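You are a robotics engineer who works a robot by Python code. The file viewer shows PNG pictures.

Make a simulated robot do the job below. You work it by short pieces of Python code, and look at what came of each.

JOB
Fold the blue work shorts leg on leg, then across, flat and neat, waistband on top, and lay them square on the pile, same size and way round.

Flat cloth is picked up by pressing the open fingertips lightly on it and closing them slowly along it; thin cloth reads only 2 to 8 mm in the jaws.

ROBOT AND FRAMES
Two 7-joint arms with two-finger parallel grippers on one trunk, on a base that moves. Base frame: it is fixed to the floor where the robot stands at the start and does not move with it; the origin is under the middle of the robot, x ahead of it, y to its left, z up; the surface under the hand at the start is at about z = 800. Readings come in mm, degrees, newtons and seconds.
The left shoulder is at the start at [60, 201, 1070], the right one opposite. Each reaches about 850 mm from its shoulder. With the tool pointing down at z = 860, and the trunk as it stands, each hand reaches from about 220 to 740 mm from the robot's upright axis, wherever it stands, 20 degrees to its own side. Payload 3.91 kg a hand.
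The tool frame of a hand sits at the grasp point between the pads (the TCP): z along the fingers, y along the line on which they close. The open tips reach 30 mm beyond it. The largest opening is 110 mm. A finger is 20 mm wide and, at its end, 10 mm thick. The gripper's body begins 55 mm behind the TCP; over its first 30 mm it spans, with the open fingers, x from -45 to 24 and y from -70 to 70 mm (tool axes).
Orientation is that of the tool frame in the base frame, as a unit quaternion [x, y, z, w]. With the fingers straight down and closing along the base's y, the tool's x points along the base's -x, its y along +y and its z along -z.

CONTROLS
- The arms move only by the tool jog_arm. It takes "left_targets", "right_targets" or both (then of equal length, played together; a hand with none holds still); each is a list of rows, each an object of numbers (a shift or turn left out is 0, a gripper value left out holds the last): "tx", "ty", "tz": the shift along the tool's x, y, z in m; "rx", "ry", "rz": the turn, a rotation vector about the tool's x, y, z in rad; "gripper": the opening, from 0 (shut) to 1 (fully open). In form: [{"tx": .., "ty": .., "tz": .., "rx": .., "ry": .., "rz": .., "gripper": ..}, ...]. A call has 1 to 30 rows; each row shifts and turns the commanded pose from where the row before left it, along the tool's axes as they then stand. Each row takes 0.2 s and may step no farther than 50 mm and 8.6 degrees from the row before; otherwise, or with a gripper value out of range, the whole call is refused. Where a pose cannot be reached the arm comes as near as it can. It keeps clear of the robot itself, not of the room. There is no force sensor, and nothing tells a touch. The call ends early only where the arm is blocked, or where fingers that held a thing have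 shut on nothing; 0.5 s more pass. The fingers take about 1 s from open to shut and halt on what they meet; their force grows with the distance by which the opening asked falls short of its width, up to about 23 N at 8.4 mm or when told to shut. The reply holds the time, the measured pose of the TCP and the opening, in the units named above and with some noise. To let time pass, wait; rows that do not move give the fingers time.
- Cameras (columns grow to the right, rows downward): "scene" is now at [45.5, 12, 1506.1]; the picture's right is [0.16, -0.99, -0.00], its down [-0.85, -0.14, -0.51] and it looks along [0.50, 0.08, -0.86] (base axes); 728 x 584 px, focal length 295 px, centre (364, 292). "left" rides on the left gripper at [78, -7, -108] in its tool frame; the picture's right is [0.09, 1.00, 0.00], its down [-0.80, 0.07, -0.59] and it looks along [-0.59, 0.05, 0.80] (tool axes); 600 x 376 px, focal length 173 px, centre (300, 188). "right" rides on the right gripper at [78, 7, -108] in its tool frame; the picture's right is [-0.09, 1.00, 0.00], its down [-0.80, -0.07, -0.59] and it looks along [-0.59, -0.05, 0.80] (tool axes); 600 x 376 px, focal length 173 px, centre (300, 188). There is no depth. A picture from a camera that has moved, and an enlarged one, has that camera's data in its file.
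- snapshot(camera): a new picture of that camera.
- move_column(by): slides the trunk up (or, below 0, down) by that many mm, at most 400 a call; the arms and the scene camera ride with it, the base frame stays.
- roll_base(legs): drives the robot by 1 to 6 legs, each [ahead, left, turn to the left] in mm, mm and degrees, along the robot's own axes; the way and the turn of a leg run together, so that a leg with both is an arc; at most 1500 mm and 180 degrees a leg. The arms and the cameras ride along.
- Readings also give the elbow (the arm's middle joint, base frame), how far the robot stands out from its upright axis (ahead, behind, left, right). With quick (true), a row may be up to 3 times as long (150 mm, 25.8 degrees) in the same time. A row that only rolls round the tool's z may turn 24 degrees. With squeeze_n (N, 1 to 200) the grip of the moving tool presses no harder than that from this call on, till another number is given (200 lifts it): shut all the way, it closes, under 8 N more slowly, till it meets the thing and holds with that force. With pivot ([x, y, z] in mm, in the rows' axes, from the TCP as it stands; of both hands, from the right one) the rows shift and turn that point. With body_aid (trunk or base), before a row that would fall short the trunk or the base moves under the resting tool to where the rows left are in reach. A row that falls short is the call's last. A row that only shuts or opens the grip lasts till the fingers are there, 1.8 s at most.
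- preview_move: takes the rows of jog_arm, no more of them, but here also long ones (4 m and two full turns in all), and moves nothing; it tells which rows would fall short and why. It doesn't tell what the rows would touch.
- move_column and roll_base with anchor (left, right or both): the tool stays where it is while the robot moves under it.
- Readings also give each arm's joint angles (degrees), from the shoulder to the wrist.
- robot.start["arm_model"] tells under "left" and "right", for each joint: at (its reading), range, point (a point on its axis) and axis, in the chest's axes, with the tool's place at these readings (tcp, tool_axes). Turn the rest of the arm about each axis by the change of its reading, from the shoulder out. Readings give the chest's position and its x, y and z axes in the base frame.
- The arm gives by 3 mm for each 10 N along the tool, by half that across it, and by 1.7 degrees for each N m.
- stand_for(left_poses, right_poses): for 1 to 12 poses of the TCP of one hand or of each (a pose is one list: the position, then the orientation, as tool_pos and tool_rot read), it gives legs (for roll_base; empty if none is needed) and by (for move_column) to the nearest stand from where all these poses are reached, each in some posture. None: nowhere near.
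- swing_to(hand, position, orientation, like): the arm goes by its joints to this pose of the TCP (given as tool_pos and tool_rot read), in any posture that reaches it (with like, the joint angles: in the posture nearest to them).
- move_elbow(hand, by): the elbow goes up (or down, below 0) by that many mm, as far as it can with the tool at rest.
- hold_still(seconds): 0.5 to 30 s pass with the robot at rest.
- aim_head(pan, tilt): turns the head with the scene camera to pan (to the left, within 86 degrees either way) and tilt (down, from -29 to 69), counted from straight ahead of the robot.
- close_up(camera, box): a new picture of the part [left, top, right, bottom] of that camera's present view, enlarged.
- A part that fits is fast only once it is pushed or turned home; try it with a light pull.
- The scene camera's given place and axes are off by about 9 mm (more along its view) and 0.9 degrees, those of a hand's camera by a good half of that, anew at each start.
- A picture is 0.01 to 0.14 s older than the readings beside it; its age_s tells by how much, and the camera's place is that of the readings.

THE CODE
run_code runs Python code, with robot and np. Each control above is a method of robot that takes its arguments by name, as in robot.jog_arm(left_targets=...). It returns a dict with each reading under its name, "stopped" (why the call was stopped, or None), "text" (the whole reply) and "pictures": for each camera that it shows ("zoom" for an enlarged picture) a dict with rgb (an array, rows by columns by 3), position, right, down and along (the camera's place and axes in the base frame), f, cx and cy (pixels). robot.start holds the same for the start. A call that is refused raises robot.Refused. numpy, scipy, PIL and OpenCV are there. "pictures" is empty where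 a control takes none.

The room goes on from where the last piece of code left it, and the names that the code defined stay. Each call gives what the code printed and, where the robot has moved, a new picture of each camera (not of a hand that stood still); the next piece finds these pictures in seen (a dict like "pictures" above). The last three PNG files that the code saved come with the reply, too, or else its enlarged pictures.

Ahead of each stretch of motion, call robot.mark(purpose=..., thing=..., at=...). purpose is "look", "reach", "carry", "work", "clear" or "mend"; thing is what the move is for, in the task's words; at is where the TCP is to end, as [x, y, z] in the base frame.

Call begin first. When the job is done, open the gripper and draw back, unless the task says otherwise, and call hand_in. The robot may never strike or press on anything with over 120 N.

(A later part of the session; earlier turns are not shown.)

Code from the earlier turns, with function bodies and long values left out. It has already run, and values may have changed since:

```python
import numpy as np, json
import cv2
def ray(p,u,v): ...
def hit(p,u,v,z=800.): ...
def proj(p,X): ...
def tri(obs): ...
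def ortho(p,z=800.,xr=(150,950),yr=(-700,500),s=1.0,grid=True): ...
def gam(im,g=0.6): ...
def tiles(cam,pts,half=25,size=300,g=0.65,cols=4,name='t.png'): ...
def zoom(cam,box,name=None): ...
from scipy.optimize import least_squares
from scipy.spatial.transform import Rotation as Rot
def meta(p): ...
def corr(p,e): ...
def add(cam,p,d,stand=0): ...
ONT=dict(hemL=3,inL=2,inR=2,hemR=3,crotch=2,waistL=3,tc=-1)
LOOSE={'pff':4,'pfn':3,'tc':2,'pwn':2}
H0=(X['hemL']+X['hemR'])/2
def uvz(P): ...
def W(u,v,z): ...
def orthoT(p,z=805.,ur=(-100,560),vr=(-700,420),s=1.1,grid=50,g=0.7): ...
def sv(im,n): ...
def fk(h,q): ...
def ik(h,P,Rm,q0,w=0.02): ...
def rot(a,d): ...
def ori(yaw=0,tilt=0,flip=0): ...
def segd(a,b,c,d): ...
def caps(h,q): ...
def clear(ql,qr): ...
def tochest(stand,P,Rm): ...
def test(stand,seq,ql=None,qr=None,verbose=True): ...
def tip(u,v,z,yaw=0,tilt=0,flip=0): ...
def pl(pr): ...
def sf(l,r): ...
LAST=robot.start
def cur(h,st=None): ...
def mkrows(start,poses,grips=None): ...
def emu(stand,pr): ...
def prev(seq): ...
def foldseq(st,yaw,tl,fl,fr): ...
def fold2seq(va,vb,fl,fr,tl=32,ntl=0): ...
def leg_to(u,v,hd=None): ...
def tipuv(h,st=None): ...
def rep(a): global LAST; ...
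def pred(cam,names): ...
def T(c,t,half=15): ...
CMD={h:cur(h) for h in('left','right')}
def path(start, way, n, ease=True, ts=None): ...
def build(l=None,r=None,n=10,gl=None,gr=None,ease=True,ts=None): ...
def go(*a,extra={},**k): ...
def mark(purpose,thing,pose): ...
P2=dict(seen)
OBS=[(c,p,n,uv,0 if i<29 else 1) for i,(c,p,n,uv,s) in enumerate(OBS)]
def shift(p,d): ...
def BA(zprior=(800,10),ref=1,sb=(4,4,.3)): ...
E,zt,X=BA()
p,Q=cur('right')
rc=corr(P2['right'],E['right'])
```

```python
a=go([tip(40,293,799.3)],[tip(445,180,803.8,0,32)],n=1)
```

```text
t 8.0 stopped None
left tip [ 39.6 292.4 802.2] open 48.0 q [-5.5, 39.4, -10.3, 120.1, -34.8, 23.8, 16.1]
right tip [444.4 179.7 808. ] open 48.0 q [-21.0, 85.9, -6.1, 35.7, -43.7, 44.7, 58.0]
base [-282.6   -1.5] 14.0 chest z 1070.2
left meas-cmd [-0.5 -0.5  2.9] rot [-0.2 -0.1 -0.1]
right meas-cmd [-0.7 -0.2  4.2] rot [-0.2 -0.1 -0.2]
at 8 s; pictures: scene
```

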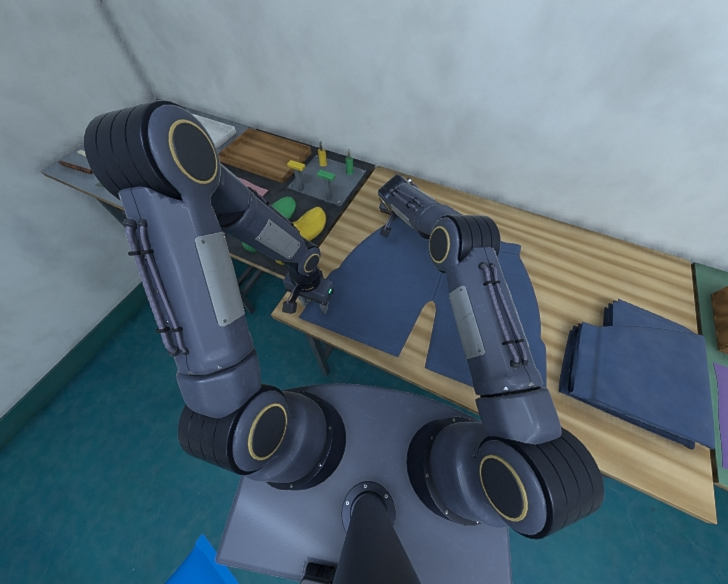

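```python
def play(L_=None,R_=None,gl=None,gr=None,extra={},check=True):
    kw={};end={}
    for h,ps,g in(('left',L_,gl),('right',R_,gr)):
        if ps is None: continue
        kw[h+'_targets']=mkrows(CMD[h],ps,g);end[h]=ps[-1]
    if check:
        t=robot.preview_move(**kw)['text']
        if 'every row is in reach' not in t: print('NOT MOVED:',t);return None
    res=robot.jog_arm(**kw,**extra);CMD.update(end);rep(res)
    for h in end:
        p,Q=cur(h);print(h,'meas-cmd',uvz(p-CMD[h][0]+H0),'rot',np.degrees(Rot.from_matrix(Q@CMD[h][1].T).as_rotvec()))
    return res
ops=[44,40,36,32,28,24,20,16,12,0,0,0]
sh=[(48-max(o,6))/2 for o in ops]
mark('reach','blue work shorts, left side edge',tip(40,272,800))
a=play([tip(40,293-s,799.3,0,0,-2) for s in sh],[tip(445,180-s,804,0,32,-2) for s in sh],ops,ops)
zl=zoom('left',[220,100,380,200]);zr=zoom('right',[220,110,380,210])
```

```text
t 10.6 stopped None
left tip [ 41.  272.5 803.2] open 10.2 q [-6.8, 39.8, -9.0, 120.4, -33.1, 23.7, 17.5]
right tip [445.1 159.7 808.3] open 6.0 q [-19.7, 83.6, -4.9, 39.9, -47.5, 44.0, 59.1]
base [-282.6   -1.5] 14.0 chest z 1070.3
left meas-cmd [0.9 0.4 3.9] rot [ 0.3 -0.2  0.4]
right meas-cmd [0.  0.7 4.3] rot [ 0.1 -0.2 -0.1]
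at 11 s; pictures: scene, right, left, 154_zoom.png, 155_zoom.png
```

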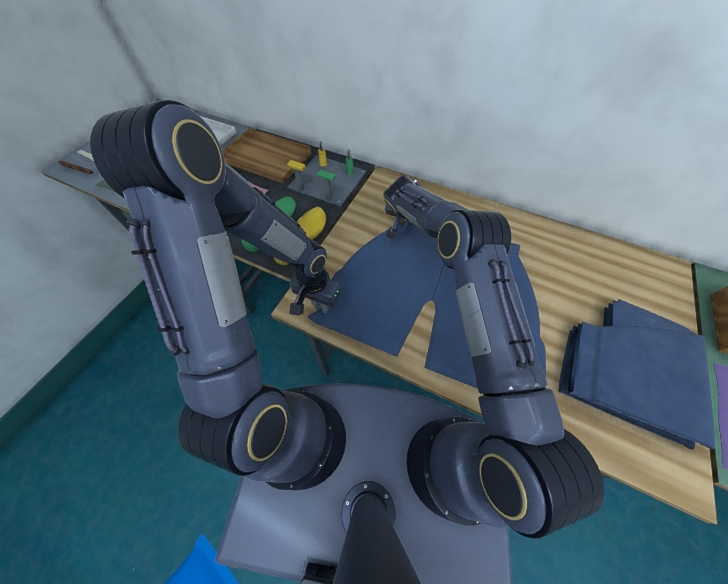

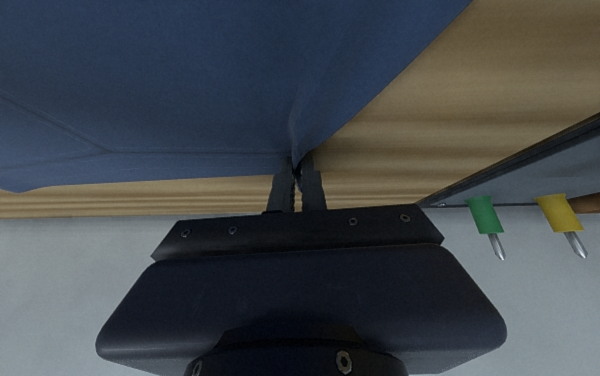

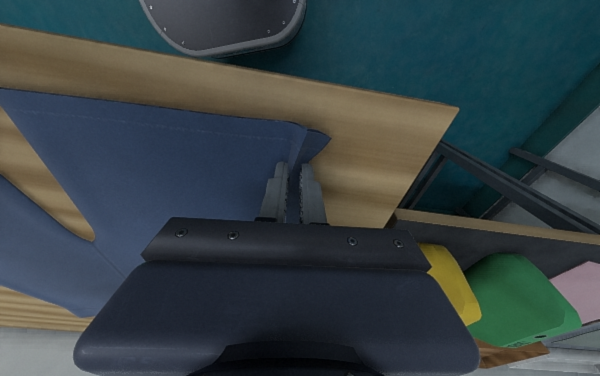

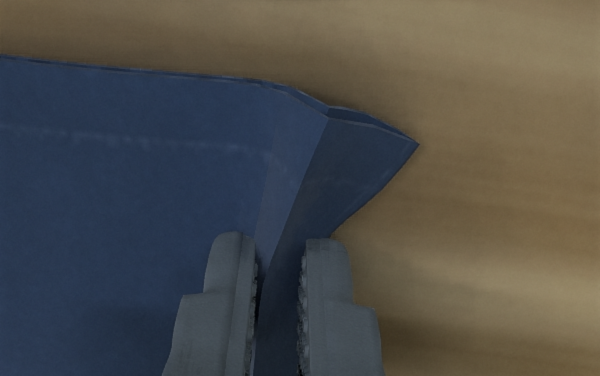

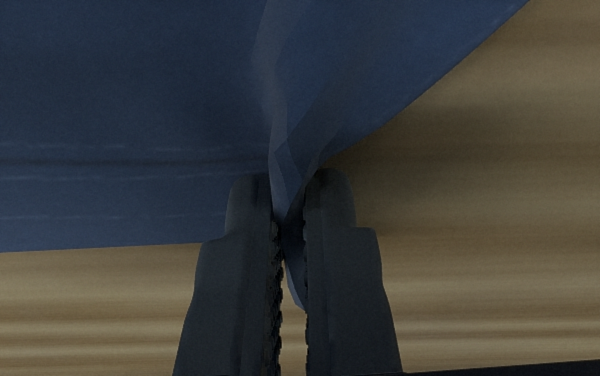

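```python
mark('work','blue work shorts, fold leg on leg',tip(40,-268,812))
a=go([tip(41,262,850,0,0,-1),tip(44,205,950,0,0,3),tip(48,118,1018,0,0,8)],
     [tip(445,154,828,0,32,-1),tip(445,138,868,0,32,3),tip(445,112,902,0,32,8)],n=12,ts=[0,.2,.6,1])
```

```text
t 14.1 stopped None
left tip [  47.4  117.1 1018.1] open 5.0 q [-38.9, 24.4, 3.2, 106.8, -24.9, 68.6, 41.3]
right tip [444.8 110.9 903.4] open 5.0 q [-15.3, 63.5, -1.5, 59.3, -44.1, 35.9, 56.4]
base [-282.6   -1.5] 14.0 chest z 1070.2
left meas-cmd [-0.7 -0.8  0.1] rot [-0.2 -0.2  0.1]
right meas-cmd [-0.2 -1.1  1.4] rot [-0.1  0.   0.1]
at 14 s; pictures: scene, right, left
```

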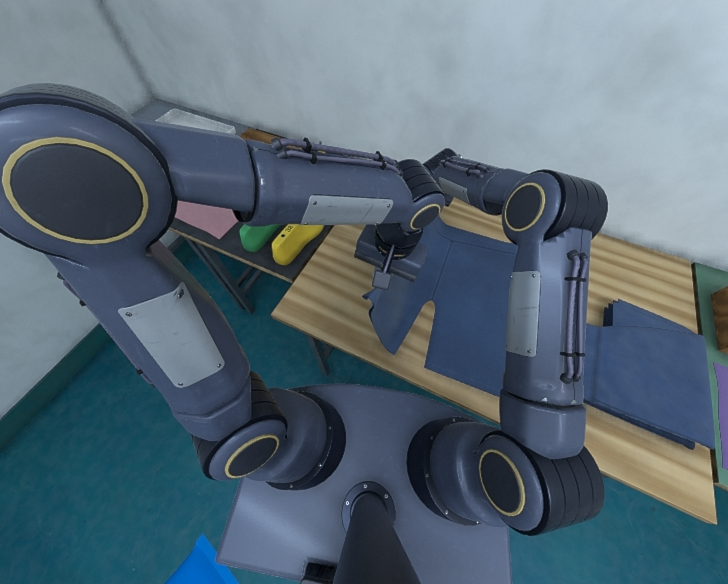

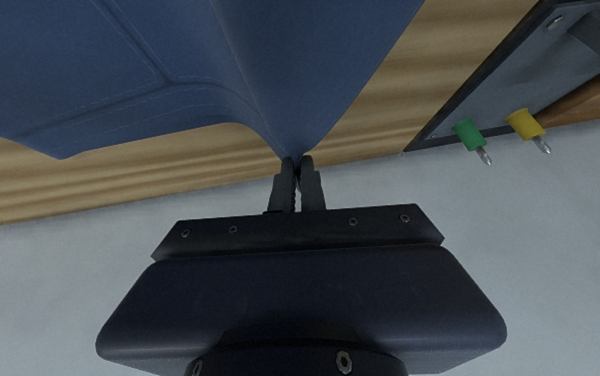

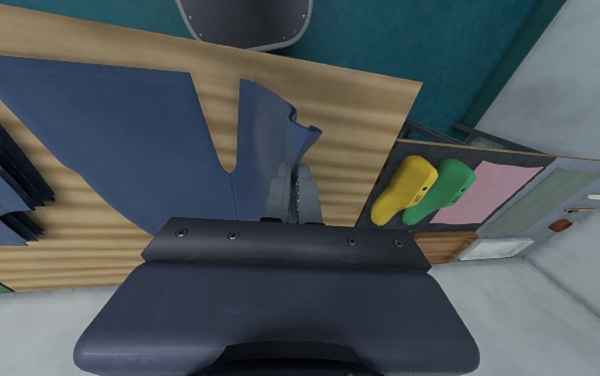

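```python
CUR=dict(seen)
zs=zoom('scene',[340,190,520,380]);sv(gam(zs['rgb']),'a.png')
zl=zoom('left',[170,60,370,220]);sv(gam(zl['rgb']),'b.png')
sv(orthoT(corr(CUR['left'],E['left']),z=802,ur=(-60,400),vr=(-380,250),s=1.6),'o1.png')
```

```text
at 14 s; pictures: a.png, b.png, o1.png
```

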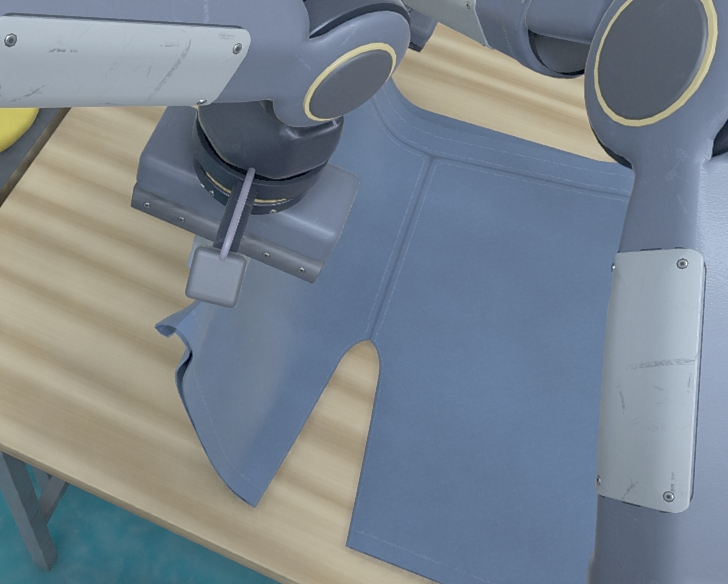

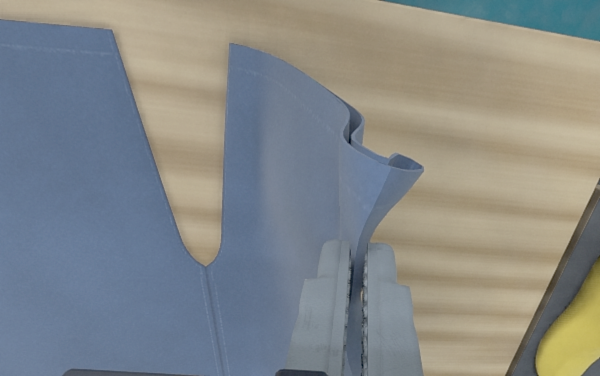

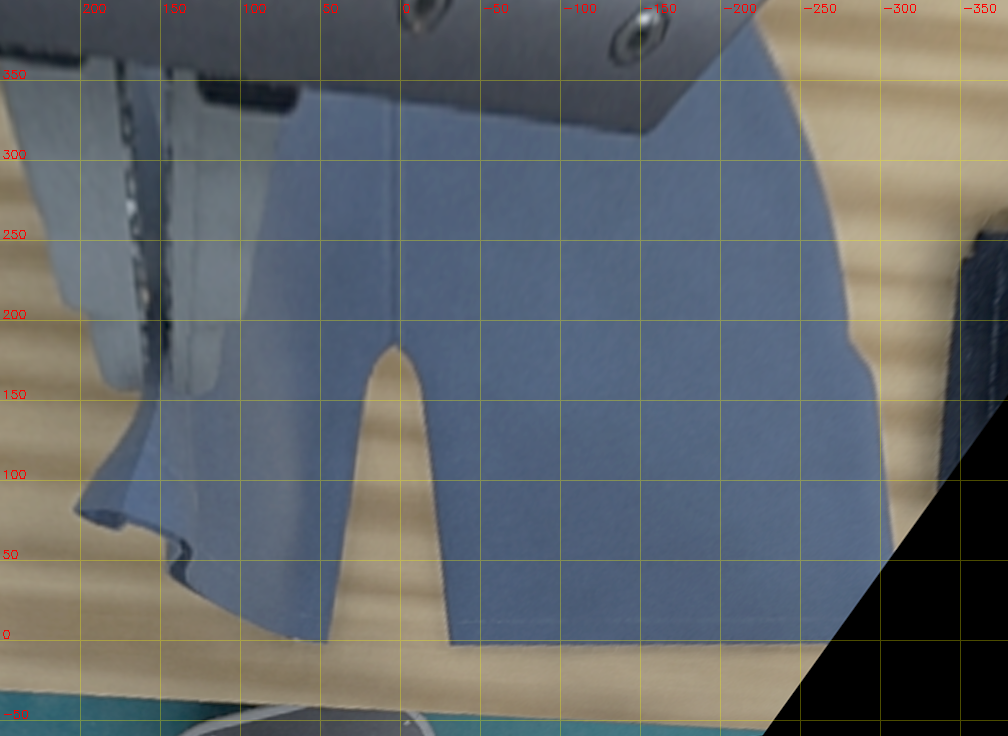

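```python
def roll_to(u,v,hd=None,**k):
    before={h:cur(h) for h in CMD}
    x0,y0,h0=LAST['robot x, y, heading'];c0=np.array(LAST['chest position']);C0=np.array(LAST['chest axes']).T
    a=robot.roll_base(legs=[leg_to(u,v,hd)],**k);rep(a)
    c1=np.array(a['chest position']);C1=np.array(a['chest axes']).T
    M=Rot.from_matrix(C1@C0.T).as_matrix()
    for h in CMD:
        if not k: CMD[h]=(M@(CMD[h][0]-c0)+c1,M@CMD[h][1])
        print(h,'meas-cmd',uvz(cur(h)[0]-CMD[h][0]+H0))
    return a
a=roll_to(-294,-228)
```

```text
t 16.4 stopped None
left tip [  36.2 -110.3 1018.2] open 5.0 q [-38.9, 24.4, 3.2, 106.8, -25.0, 68.6, 41.3]
right tip [ 433.6 -116.4  903.4] open 5.0 q [-15.3, 63.5, -1.5, 59.3, -44.1, 35.9, 56.4]
base [-294.9 -225.4] 13.8 chest z 1070.2
left meas-cmd [-0.8 -0.8  0.2]
right meas-cmd [-0.2 -1.3  1.4]
at 17 s; pictures: scene, right, left
```

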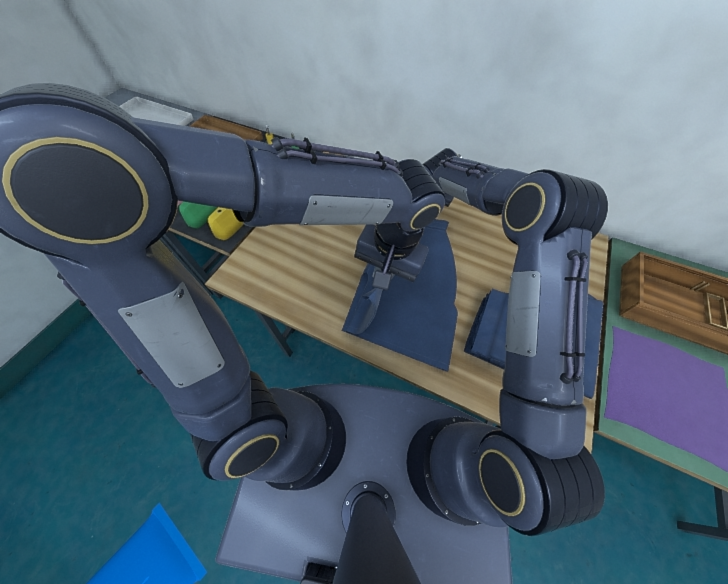

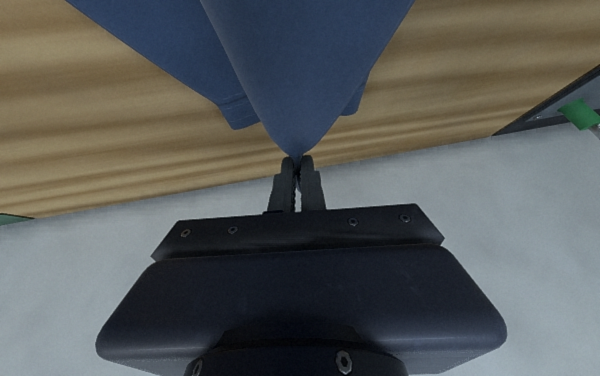

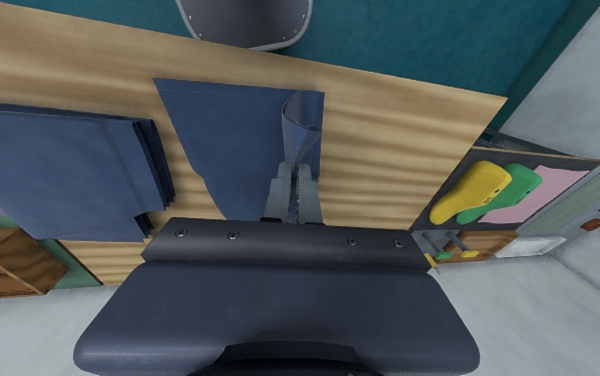

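```python
CUR=dict(seen)
zs=zoom('scene',[320,210,480,380]);sv(gam(zs['rgb']),'a.png')
zl=zoom('left',[230,75,380,185]);sv(gam(zl['rgb']),'b.png')
sv(orthoT(corr(CUR['left'],E['left']),z=802,ur=(-60,400),vr=(-380,100),s=1.6),'o1.png')
```

```text
at 17 s; pictures: a.png, b.png, o1.png
```

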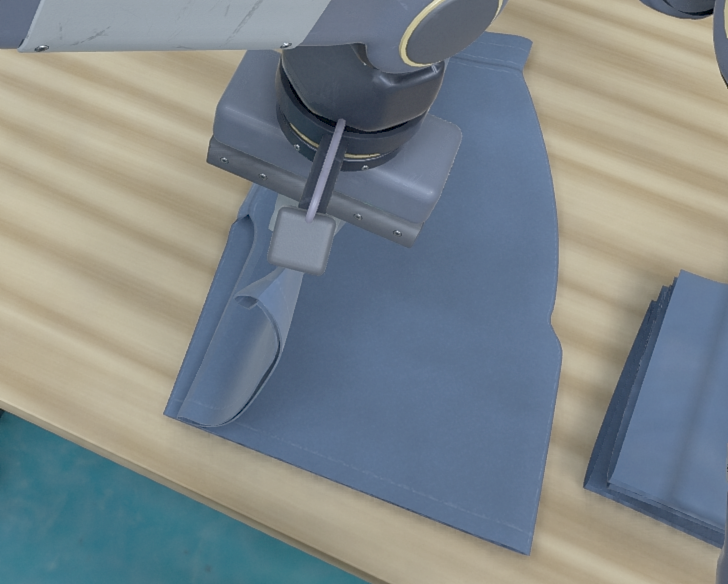

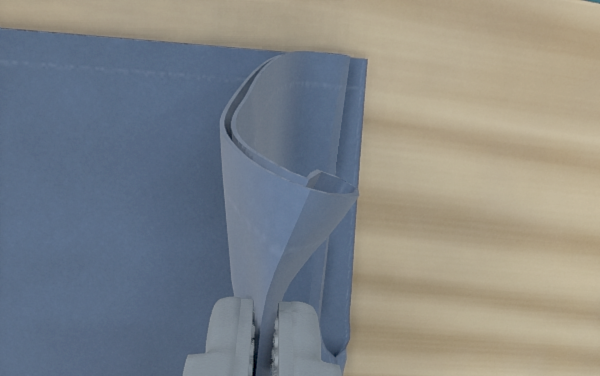

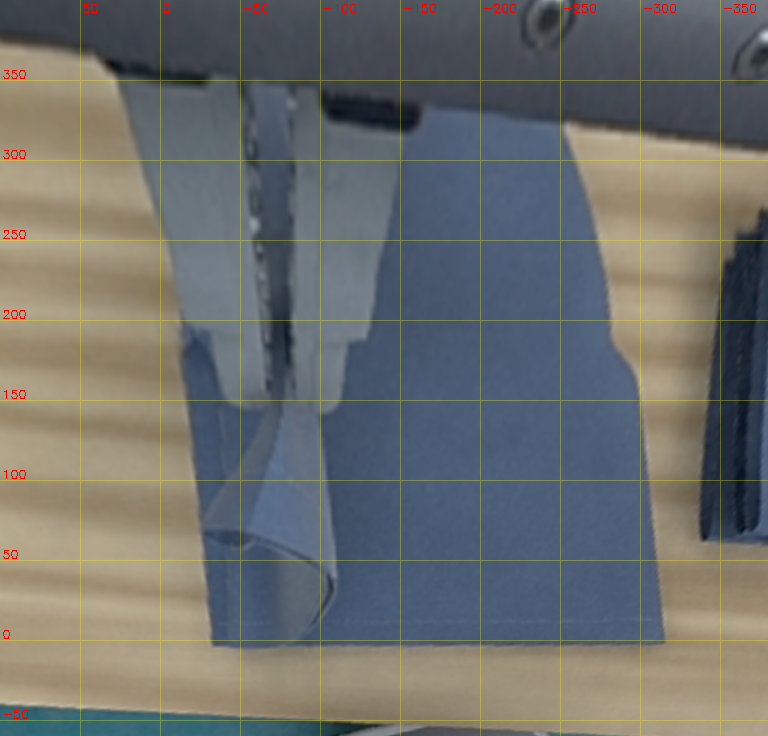

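```python
a=go([tip(38,-185,950,0,0,15),tip(40,-238,868,0,0,22),tip(40,-255,818,0,0,25)],
     [tip(439,-128,876,0,32,15),tip(443,-137,843,0,32,22),tip(445,-141,822,0,32,26)],n=12,ts=[0,.38,.76,1])
CUR=dict(seen)
zs=zoom('scene',[330,200,490,380])
```

```text
t 20.3 stopped None
left tip [  40.6 -256.7  818.9] open 5.0 q [-57.7, 70.1, -0.4, 87.7, -31.2, 62.4, 67.4]
right tip [ 444.5 -143.1  824.4] open 5.0 q [0.5, 66.9, 6.3, 66.4, -40.8, 12.4, 51.8]
base [-294.9 -225.4] 13.8 chest z 1070.3
left meas-cmd [ 0.4 -1.7  0.9] rot [-0.1 -0.4 -0.1]
right meas-cmd [-0.4 -2.2  2.3] rot [ 0.2 -0.   0.2]
at 20 s; pictures: scene, right, left, 168_zoom.png
```

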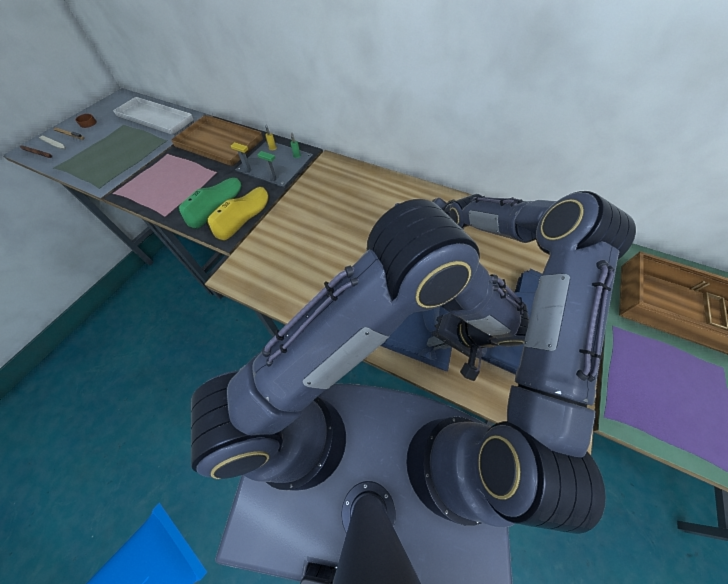

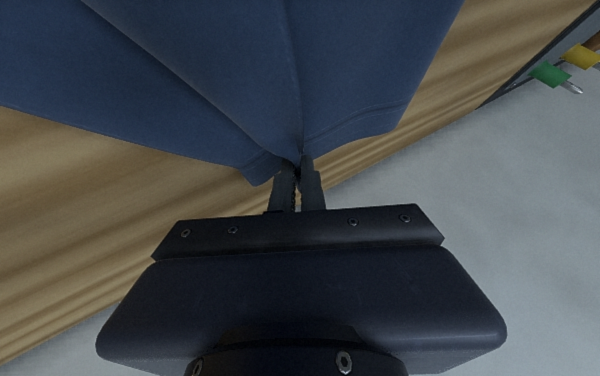

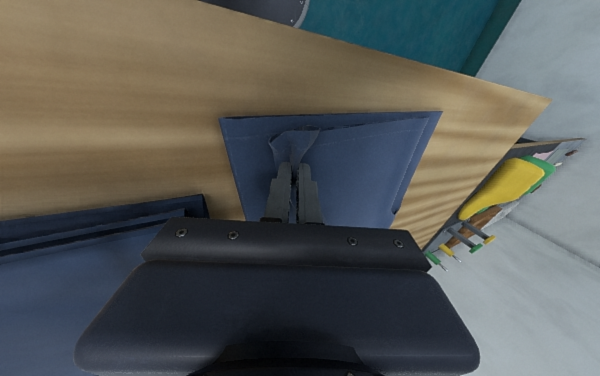

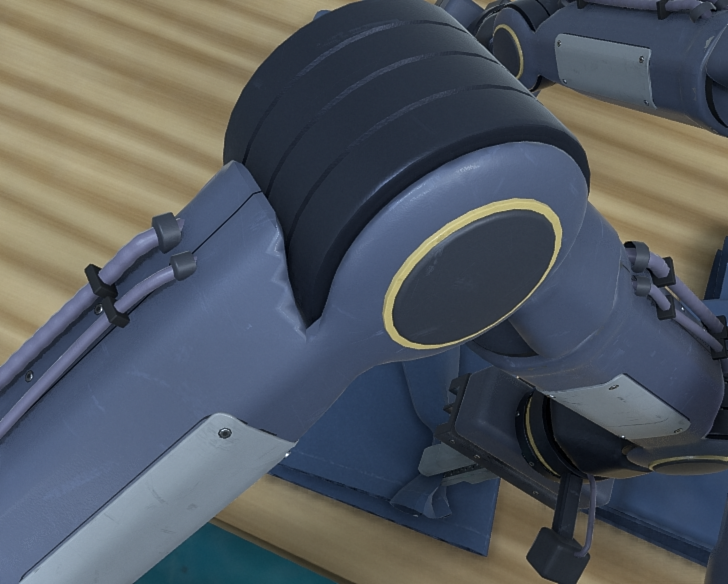

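```python
CUR=dict(seen)
zl=zoom('left',[205,90,455,245]);sv(cv2.resize(gam(zl['rgb']),None,fx=2,fy=2,interpolation=cv2.INTER_CUBIC),'a.png')
sv(orthoT(corr(zl,E['left']),z=803,ur=(-40,220),vr=(-340,30),s=3),'o1.png')
sv(orthoT(corr(CUR['right'],E['right']),z=805,ur=(250,520),vr=(-320,50),s=3),'o2.png')
```

```text
at 20 s; pictures: a.png, o1.png, o2.png
```

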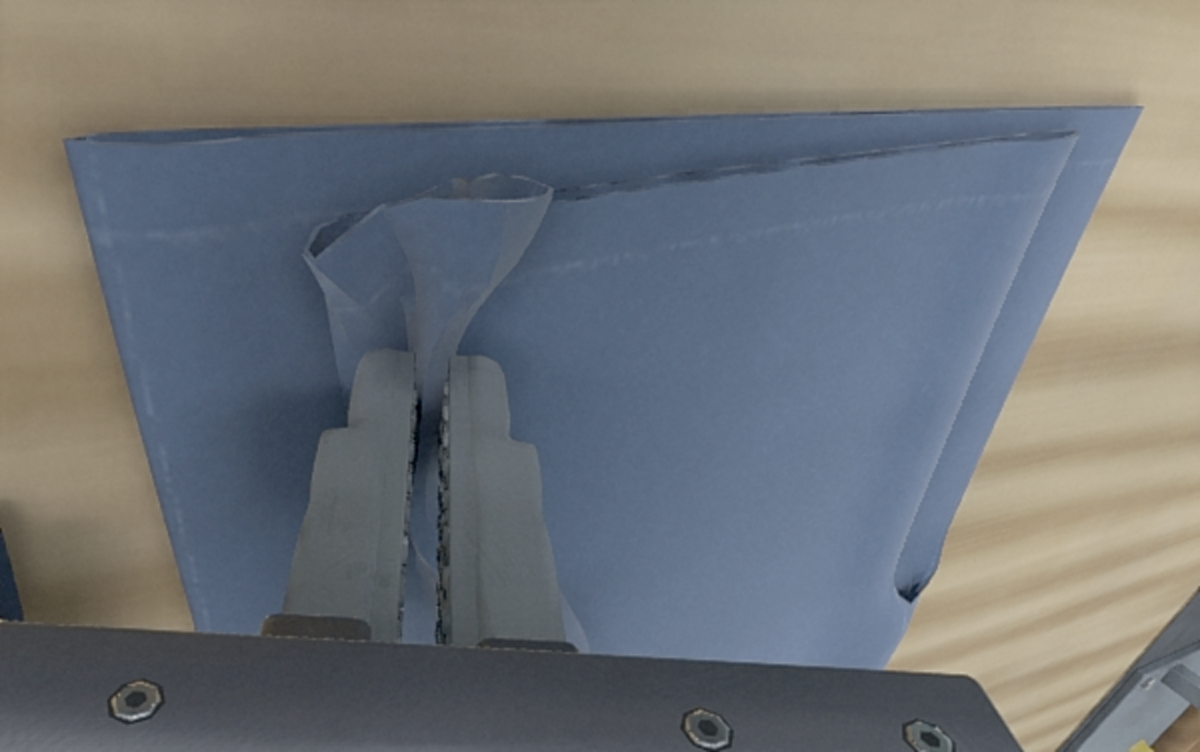

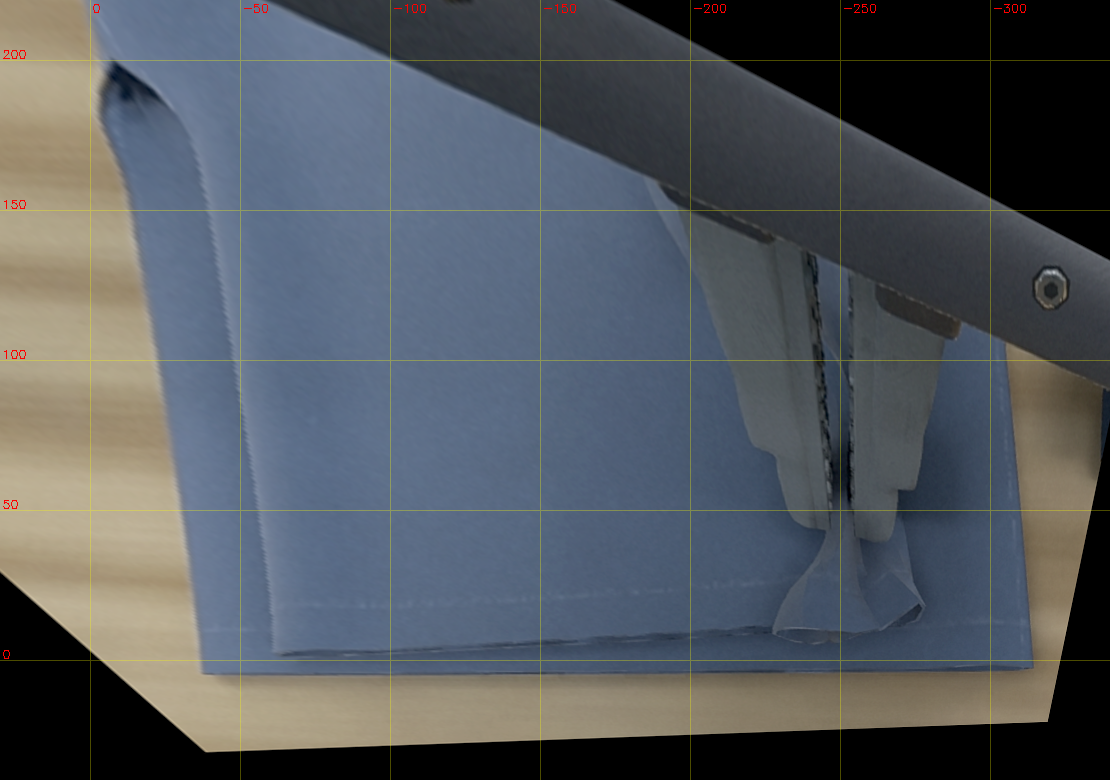

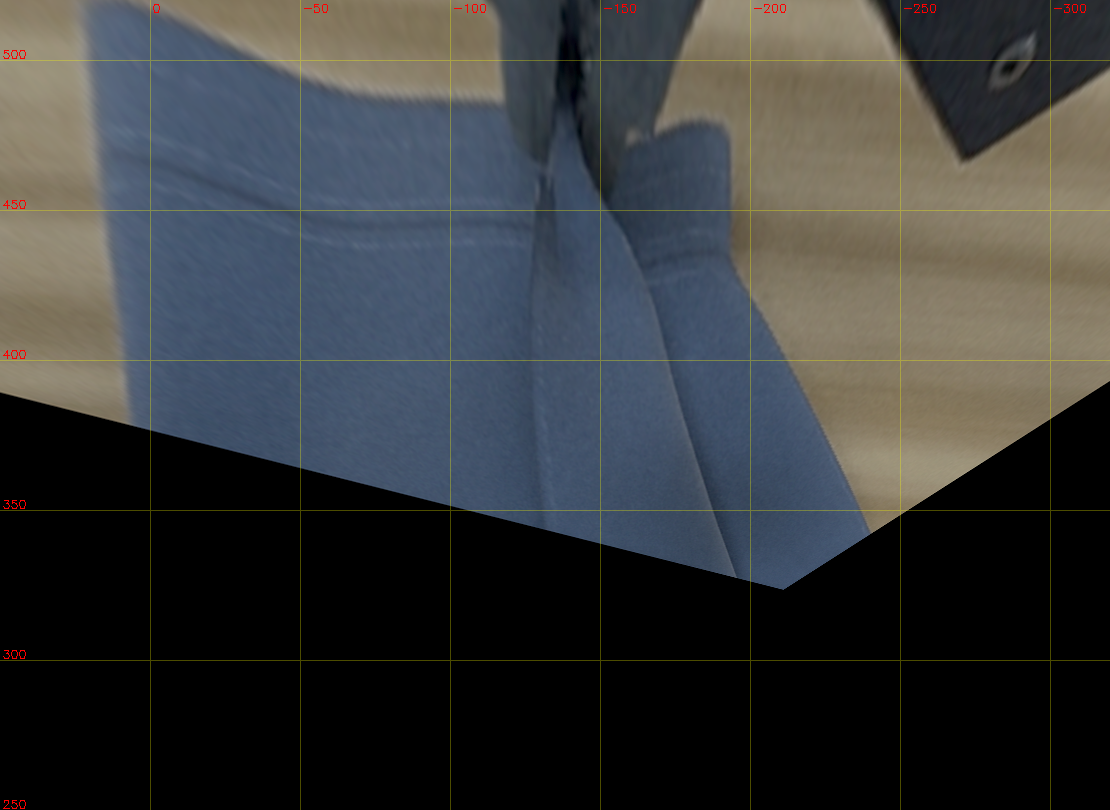

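```python
zl=zoom('left',[350,170,430,230]);sv(cv2.resize(gam(zl['rgb']),None,fx=1.6,fy=1.6,interpolation=cv2.INTER_CUBIC),'a.png')
zr=zoom('right',[220,0,500,200]);sv(cv2.resize(gam(zr['rgb'],.5),None,fx=2,fy=2,interpolation=cv2.INTER_CUBIC),'b.png')
zs=zoom('scene',[375,310,475,385]);sv(gam(zs['rgb']),'c.png')
for c in('left','right'): print(c,uvz(CUR[c]['position']))
```

```text
left [ -38.8 -322.5  941.1]
right [ 305.9 -171.   896.2]
at 20 s; pictures: a.png, b.png, c.png
```

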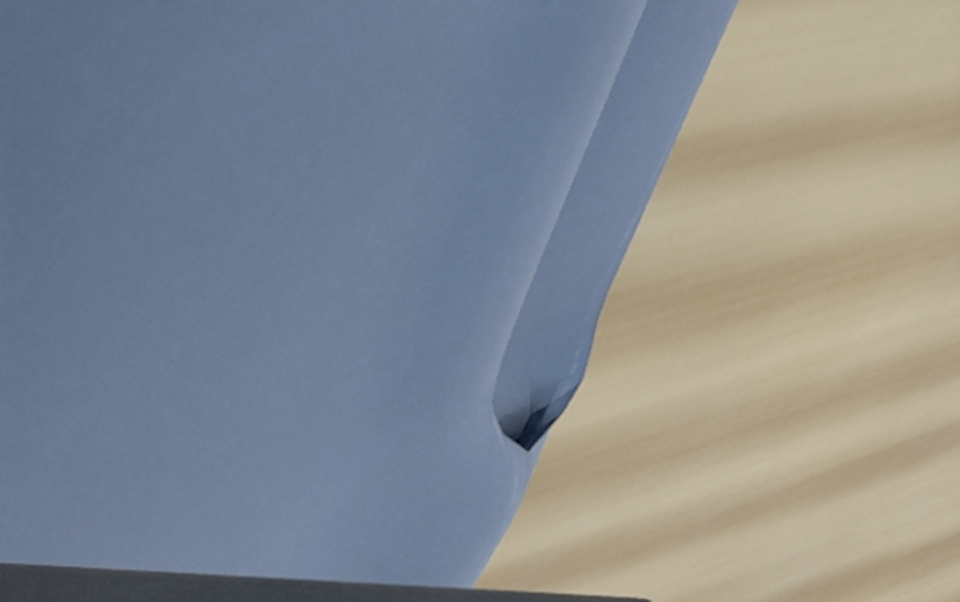

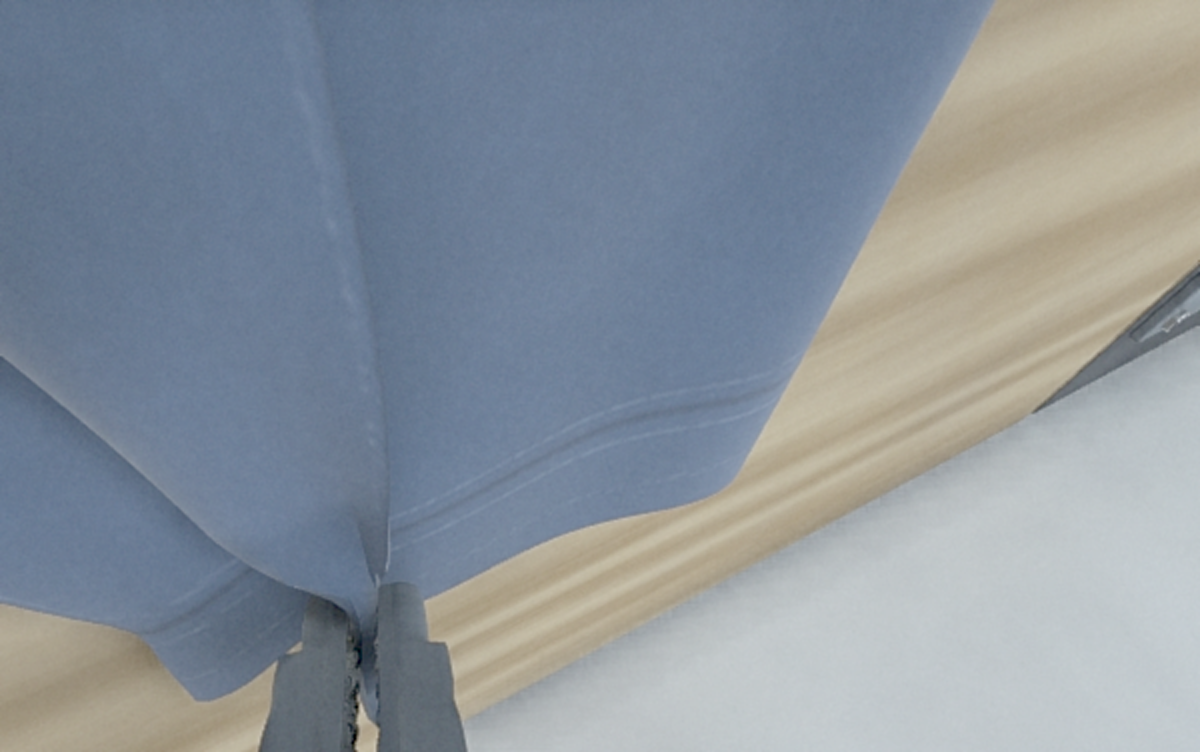

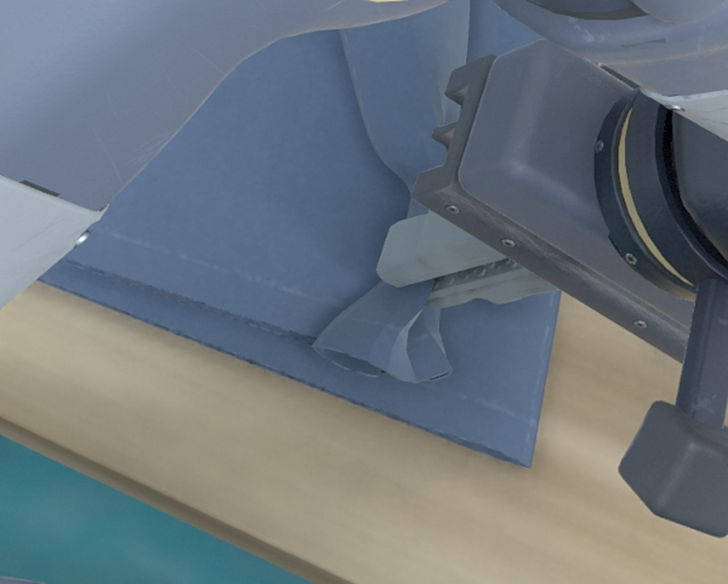

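```python
mark('mend','blue work shorts, align leg on leg',tip(40,-243,818))
a=go([tip(40,-205,880,0,0,21),tip(42,-125,970,0,0,15),tip(45,-45,1036,0,0,10)],
     [tip(444,-126,846,0,32,24),tip(442,-88,890,0,32,21),tip(440,-45,922,0,32,18)],n=11,ts=[0,.26,.65,1])
CUR=dict(seen)
```

```text
t 23.0 stopped None
left tip [  43.8  -45.2 1035.8] open 5.0 q [-35.6, 19.3, -1.8, 106.6, -27.1, 71.6, 32.4]
right tip [439.4 -45.  923.5] open 5.0 q [-16.5, 67.8, 2.9, 50.2, -38.4, 35.5, 55.8]
base [-294.9 -225.5] 13.8 chest z 1070.2
left meas-cmd [-1.2 -0.4 -0.2] rot [ 0.3 -0.2  0.1]
right meas-cmd [-0.6 -0.   1.5] rot [-0.1 -0.1  0.1]
at 23 s; pictures: scene, right, left
```

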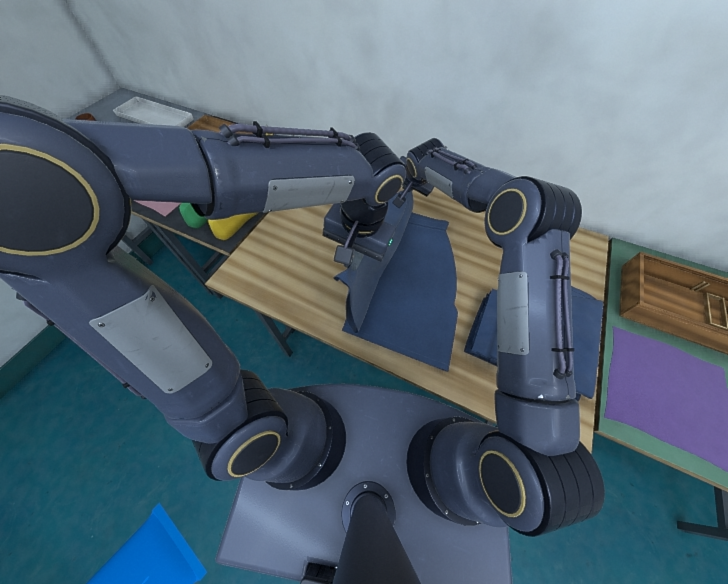

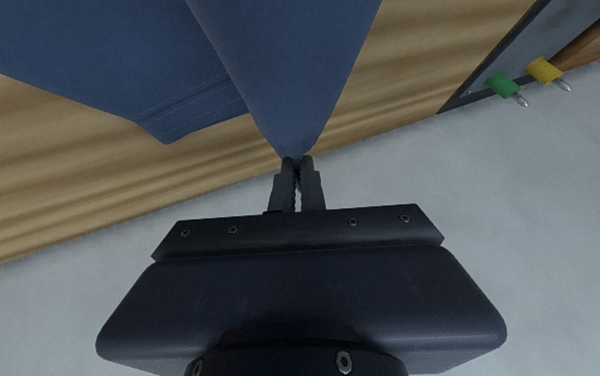

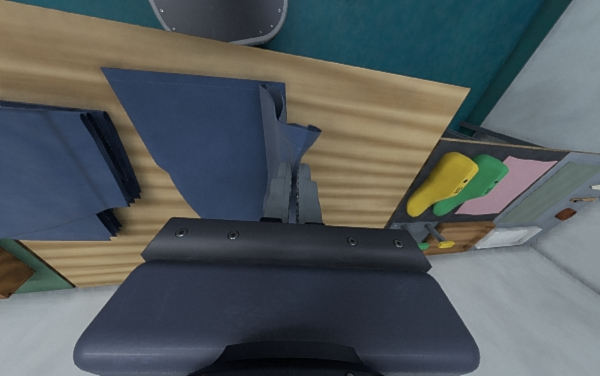

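```python
CUR=dict(seen)
zs=zoom('scene',[320,210,480,380]);sv(gam(zs['rgb']),'a.png')
zl=zoom('left',[150,60,390,210]);sv(cv2.resize(gam(zl['rgb']),None,fx=1.6,fy=1.6,interpolation=cv2.INTER_CUBIC),'b.png')
sv(orthoT(corr(zl,E['left']),z=803,ur=(-40,300),vr=(-340,80),s=2.4),'o1.png')
```

```text
at 24 s; pictures: a.png, b.png, o1.png
```

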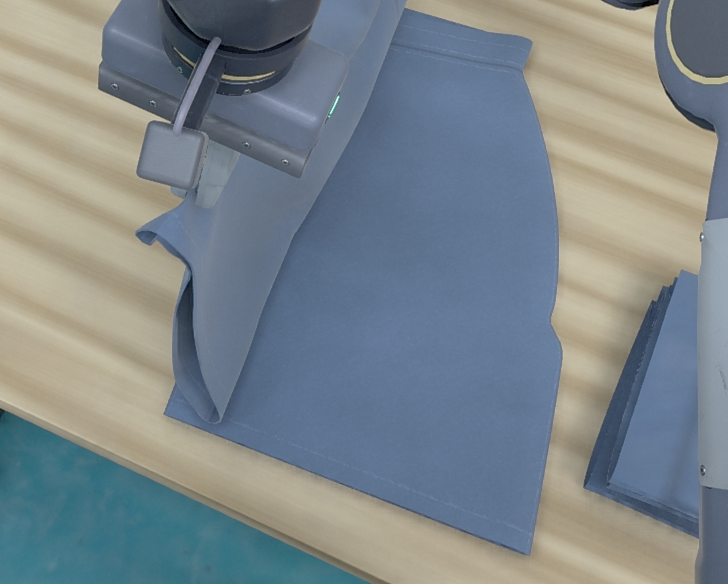

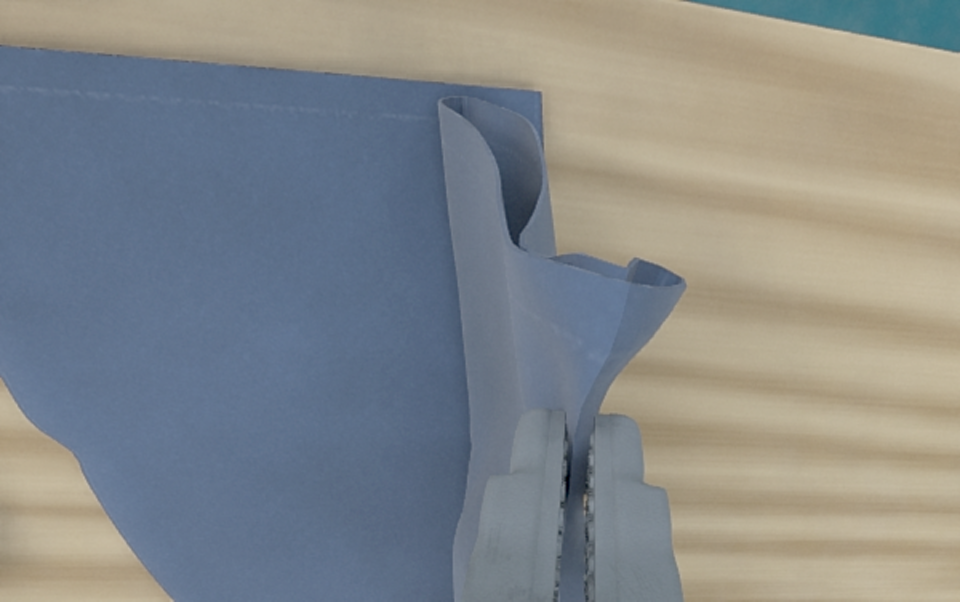

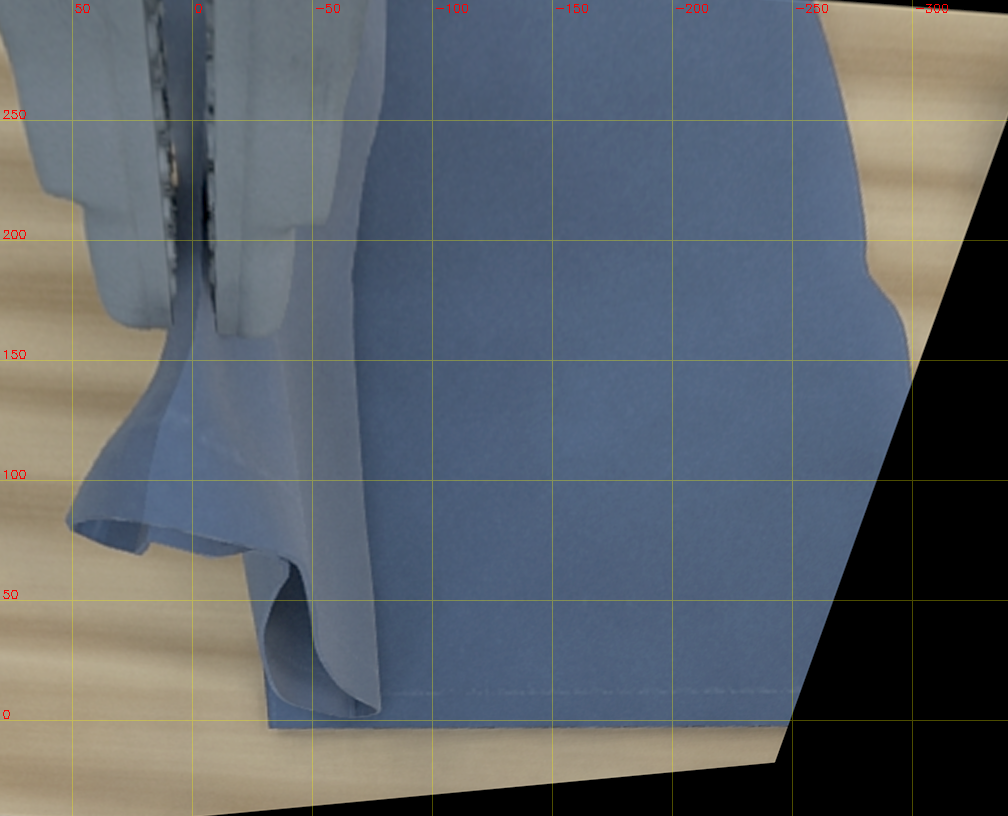

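```python
a=go([tip(45,-22,1064,0,0,8)],[tip(438,-18,944,0,32,16)],n=4)
CUR=dict(seen)
zs=zoom('scene',[300,210,460,380]);sv(gam(zs['rgb']),'a.png')
zl=zoom('left',[150,60,390,210]);sv(cv2.resize(gam(zl['rgb']),None,fx=1.6,fy=1.6,interpolation=cv2.INTER_CUBIC),'b.png')
sv(orthoT(corr(zl,E['left']),z=803,ur=(-40,300),vr=(-340,80),s=2.4),'o1.png')
```

```text
t 25.3 stopped None
left tip [  43.8  -21.9 1063.3] open 5.0 q [-32.9, 15.1, -2.3, 104.3, -25.3, 75.1, 26.3]
right tip [437.3 -18.3 945.5] open 5.0 q [-19.8, 70.5, 3.3, 42.0, -37.7, 42.9, 54.6]
base [-294.9 -225.5] 13.8 chest z 1070.2
left meas-cmd [-1.4 -0.  -0.7] rot [ 0.1 -0.3 -0. ]
right meas-cmd [-0.7 -0.4  1.4] rot [ 0.1 -0.   0.1]
at 27 s; pictures: scene, right, left, a.png, b.png, o1.png
```

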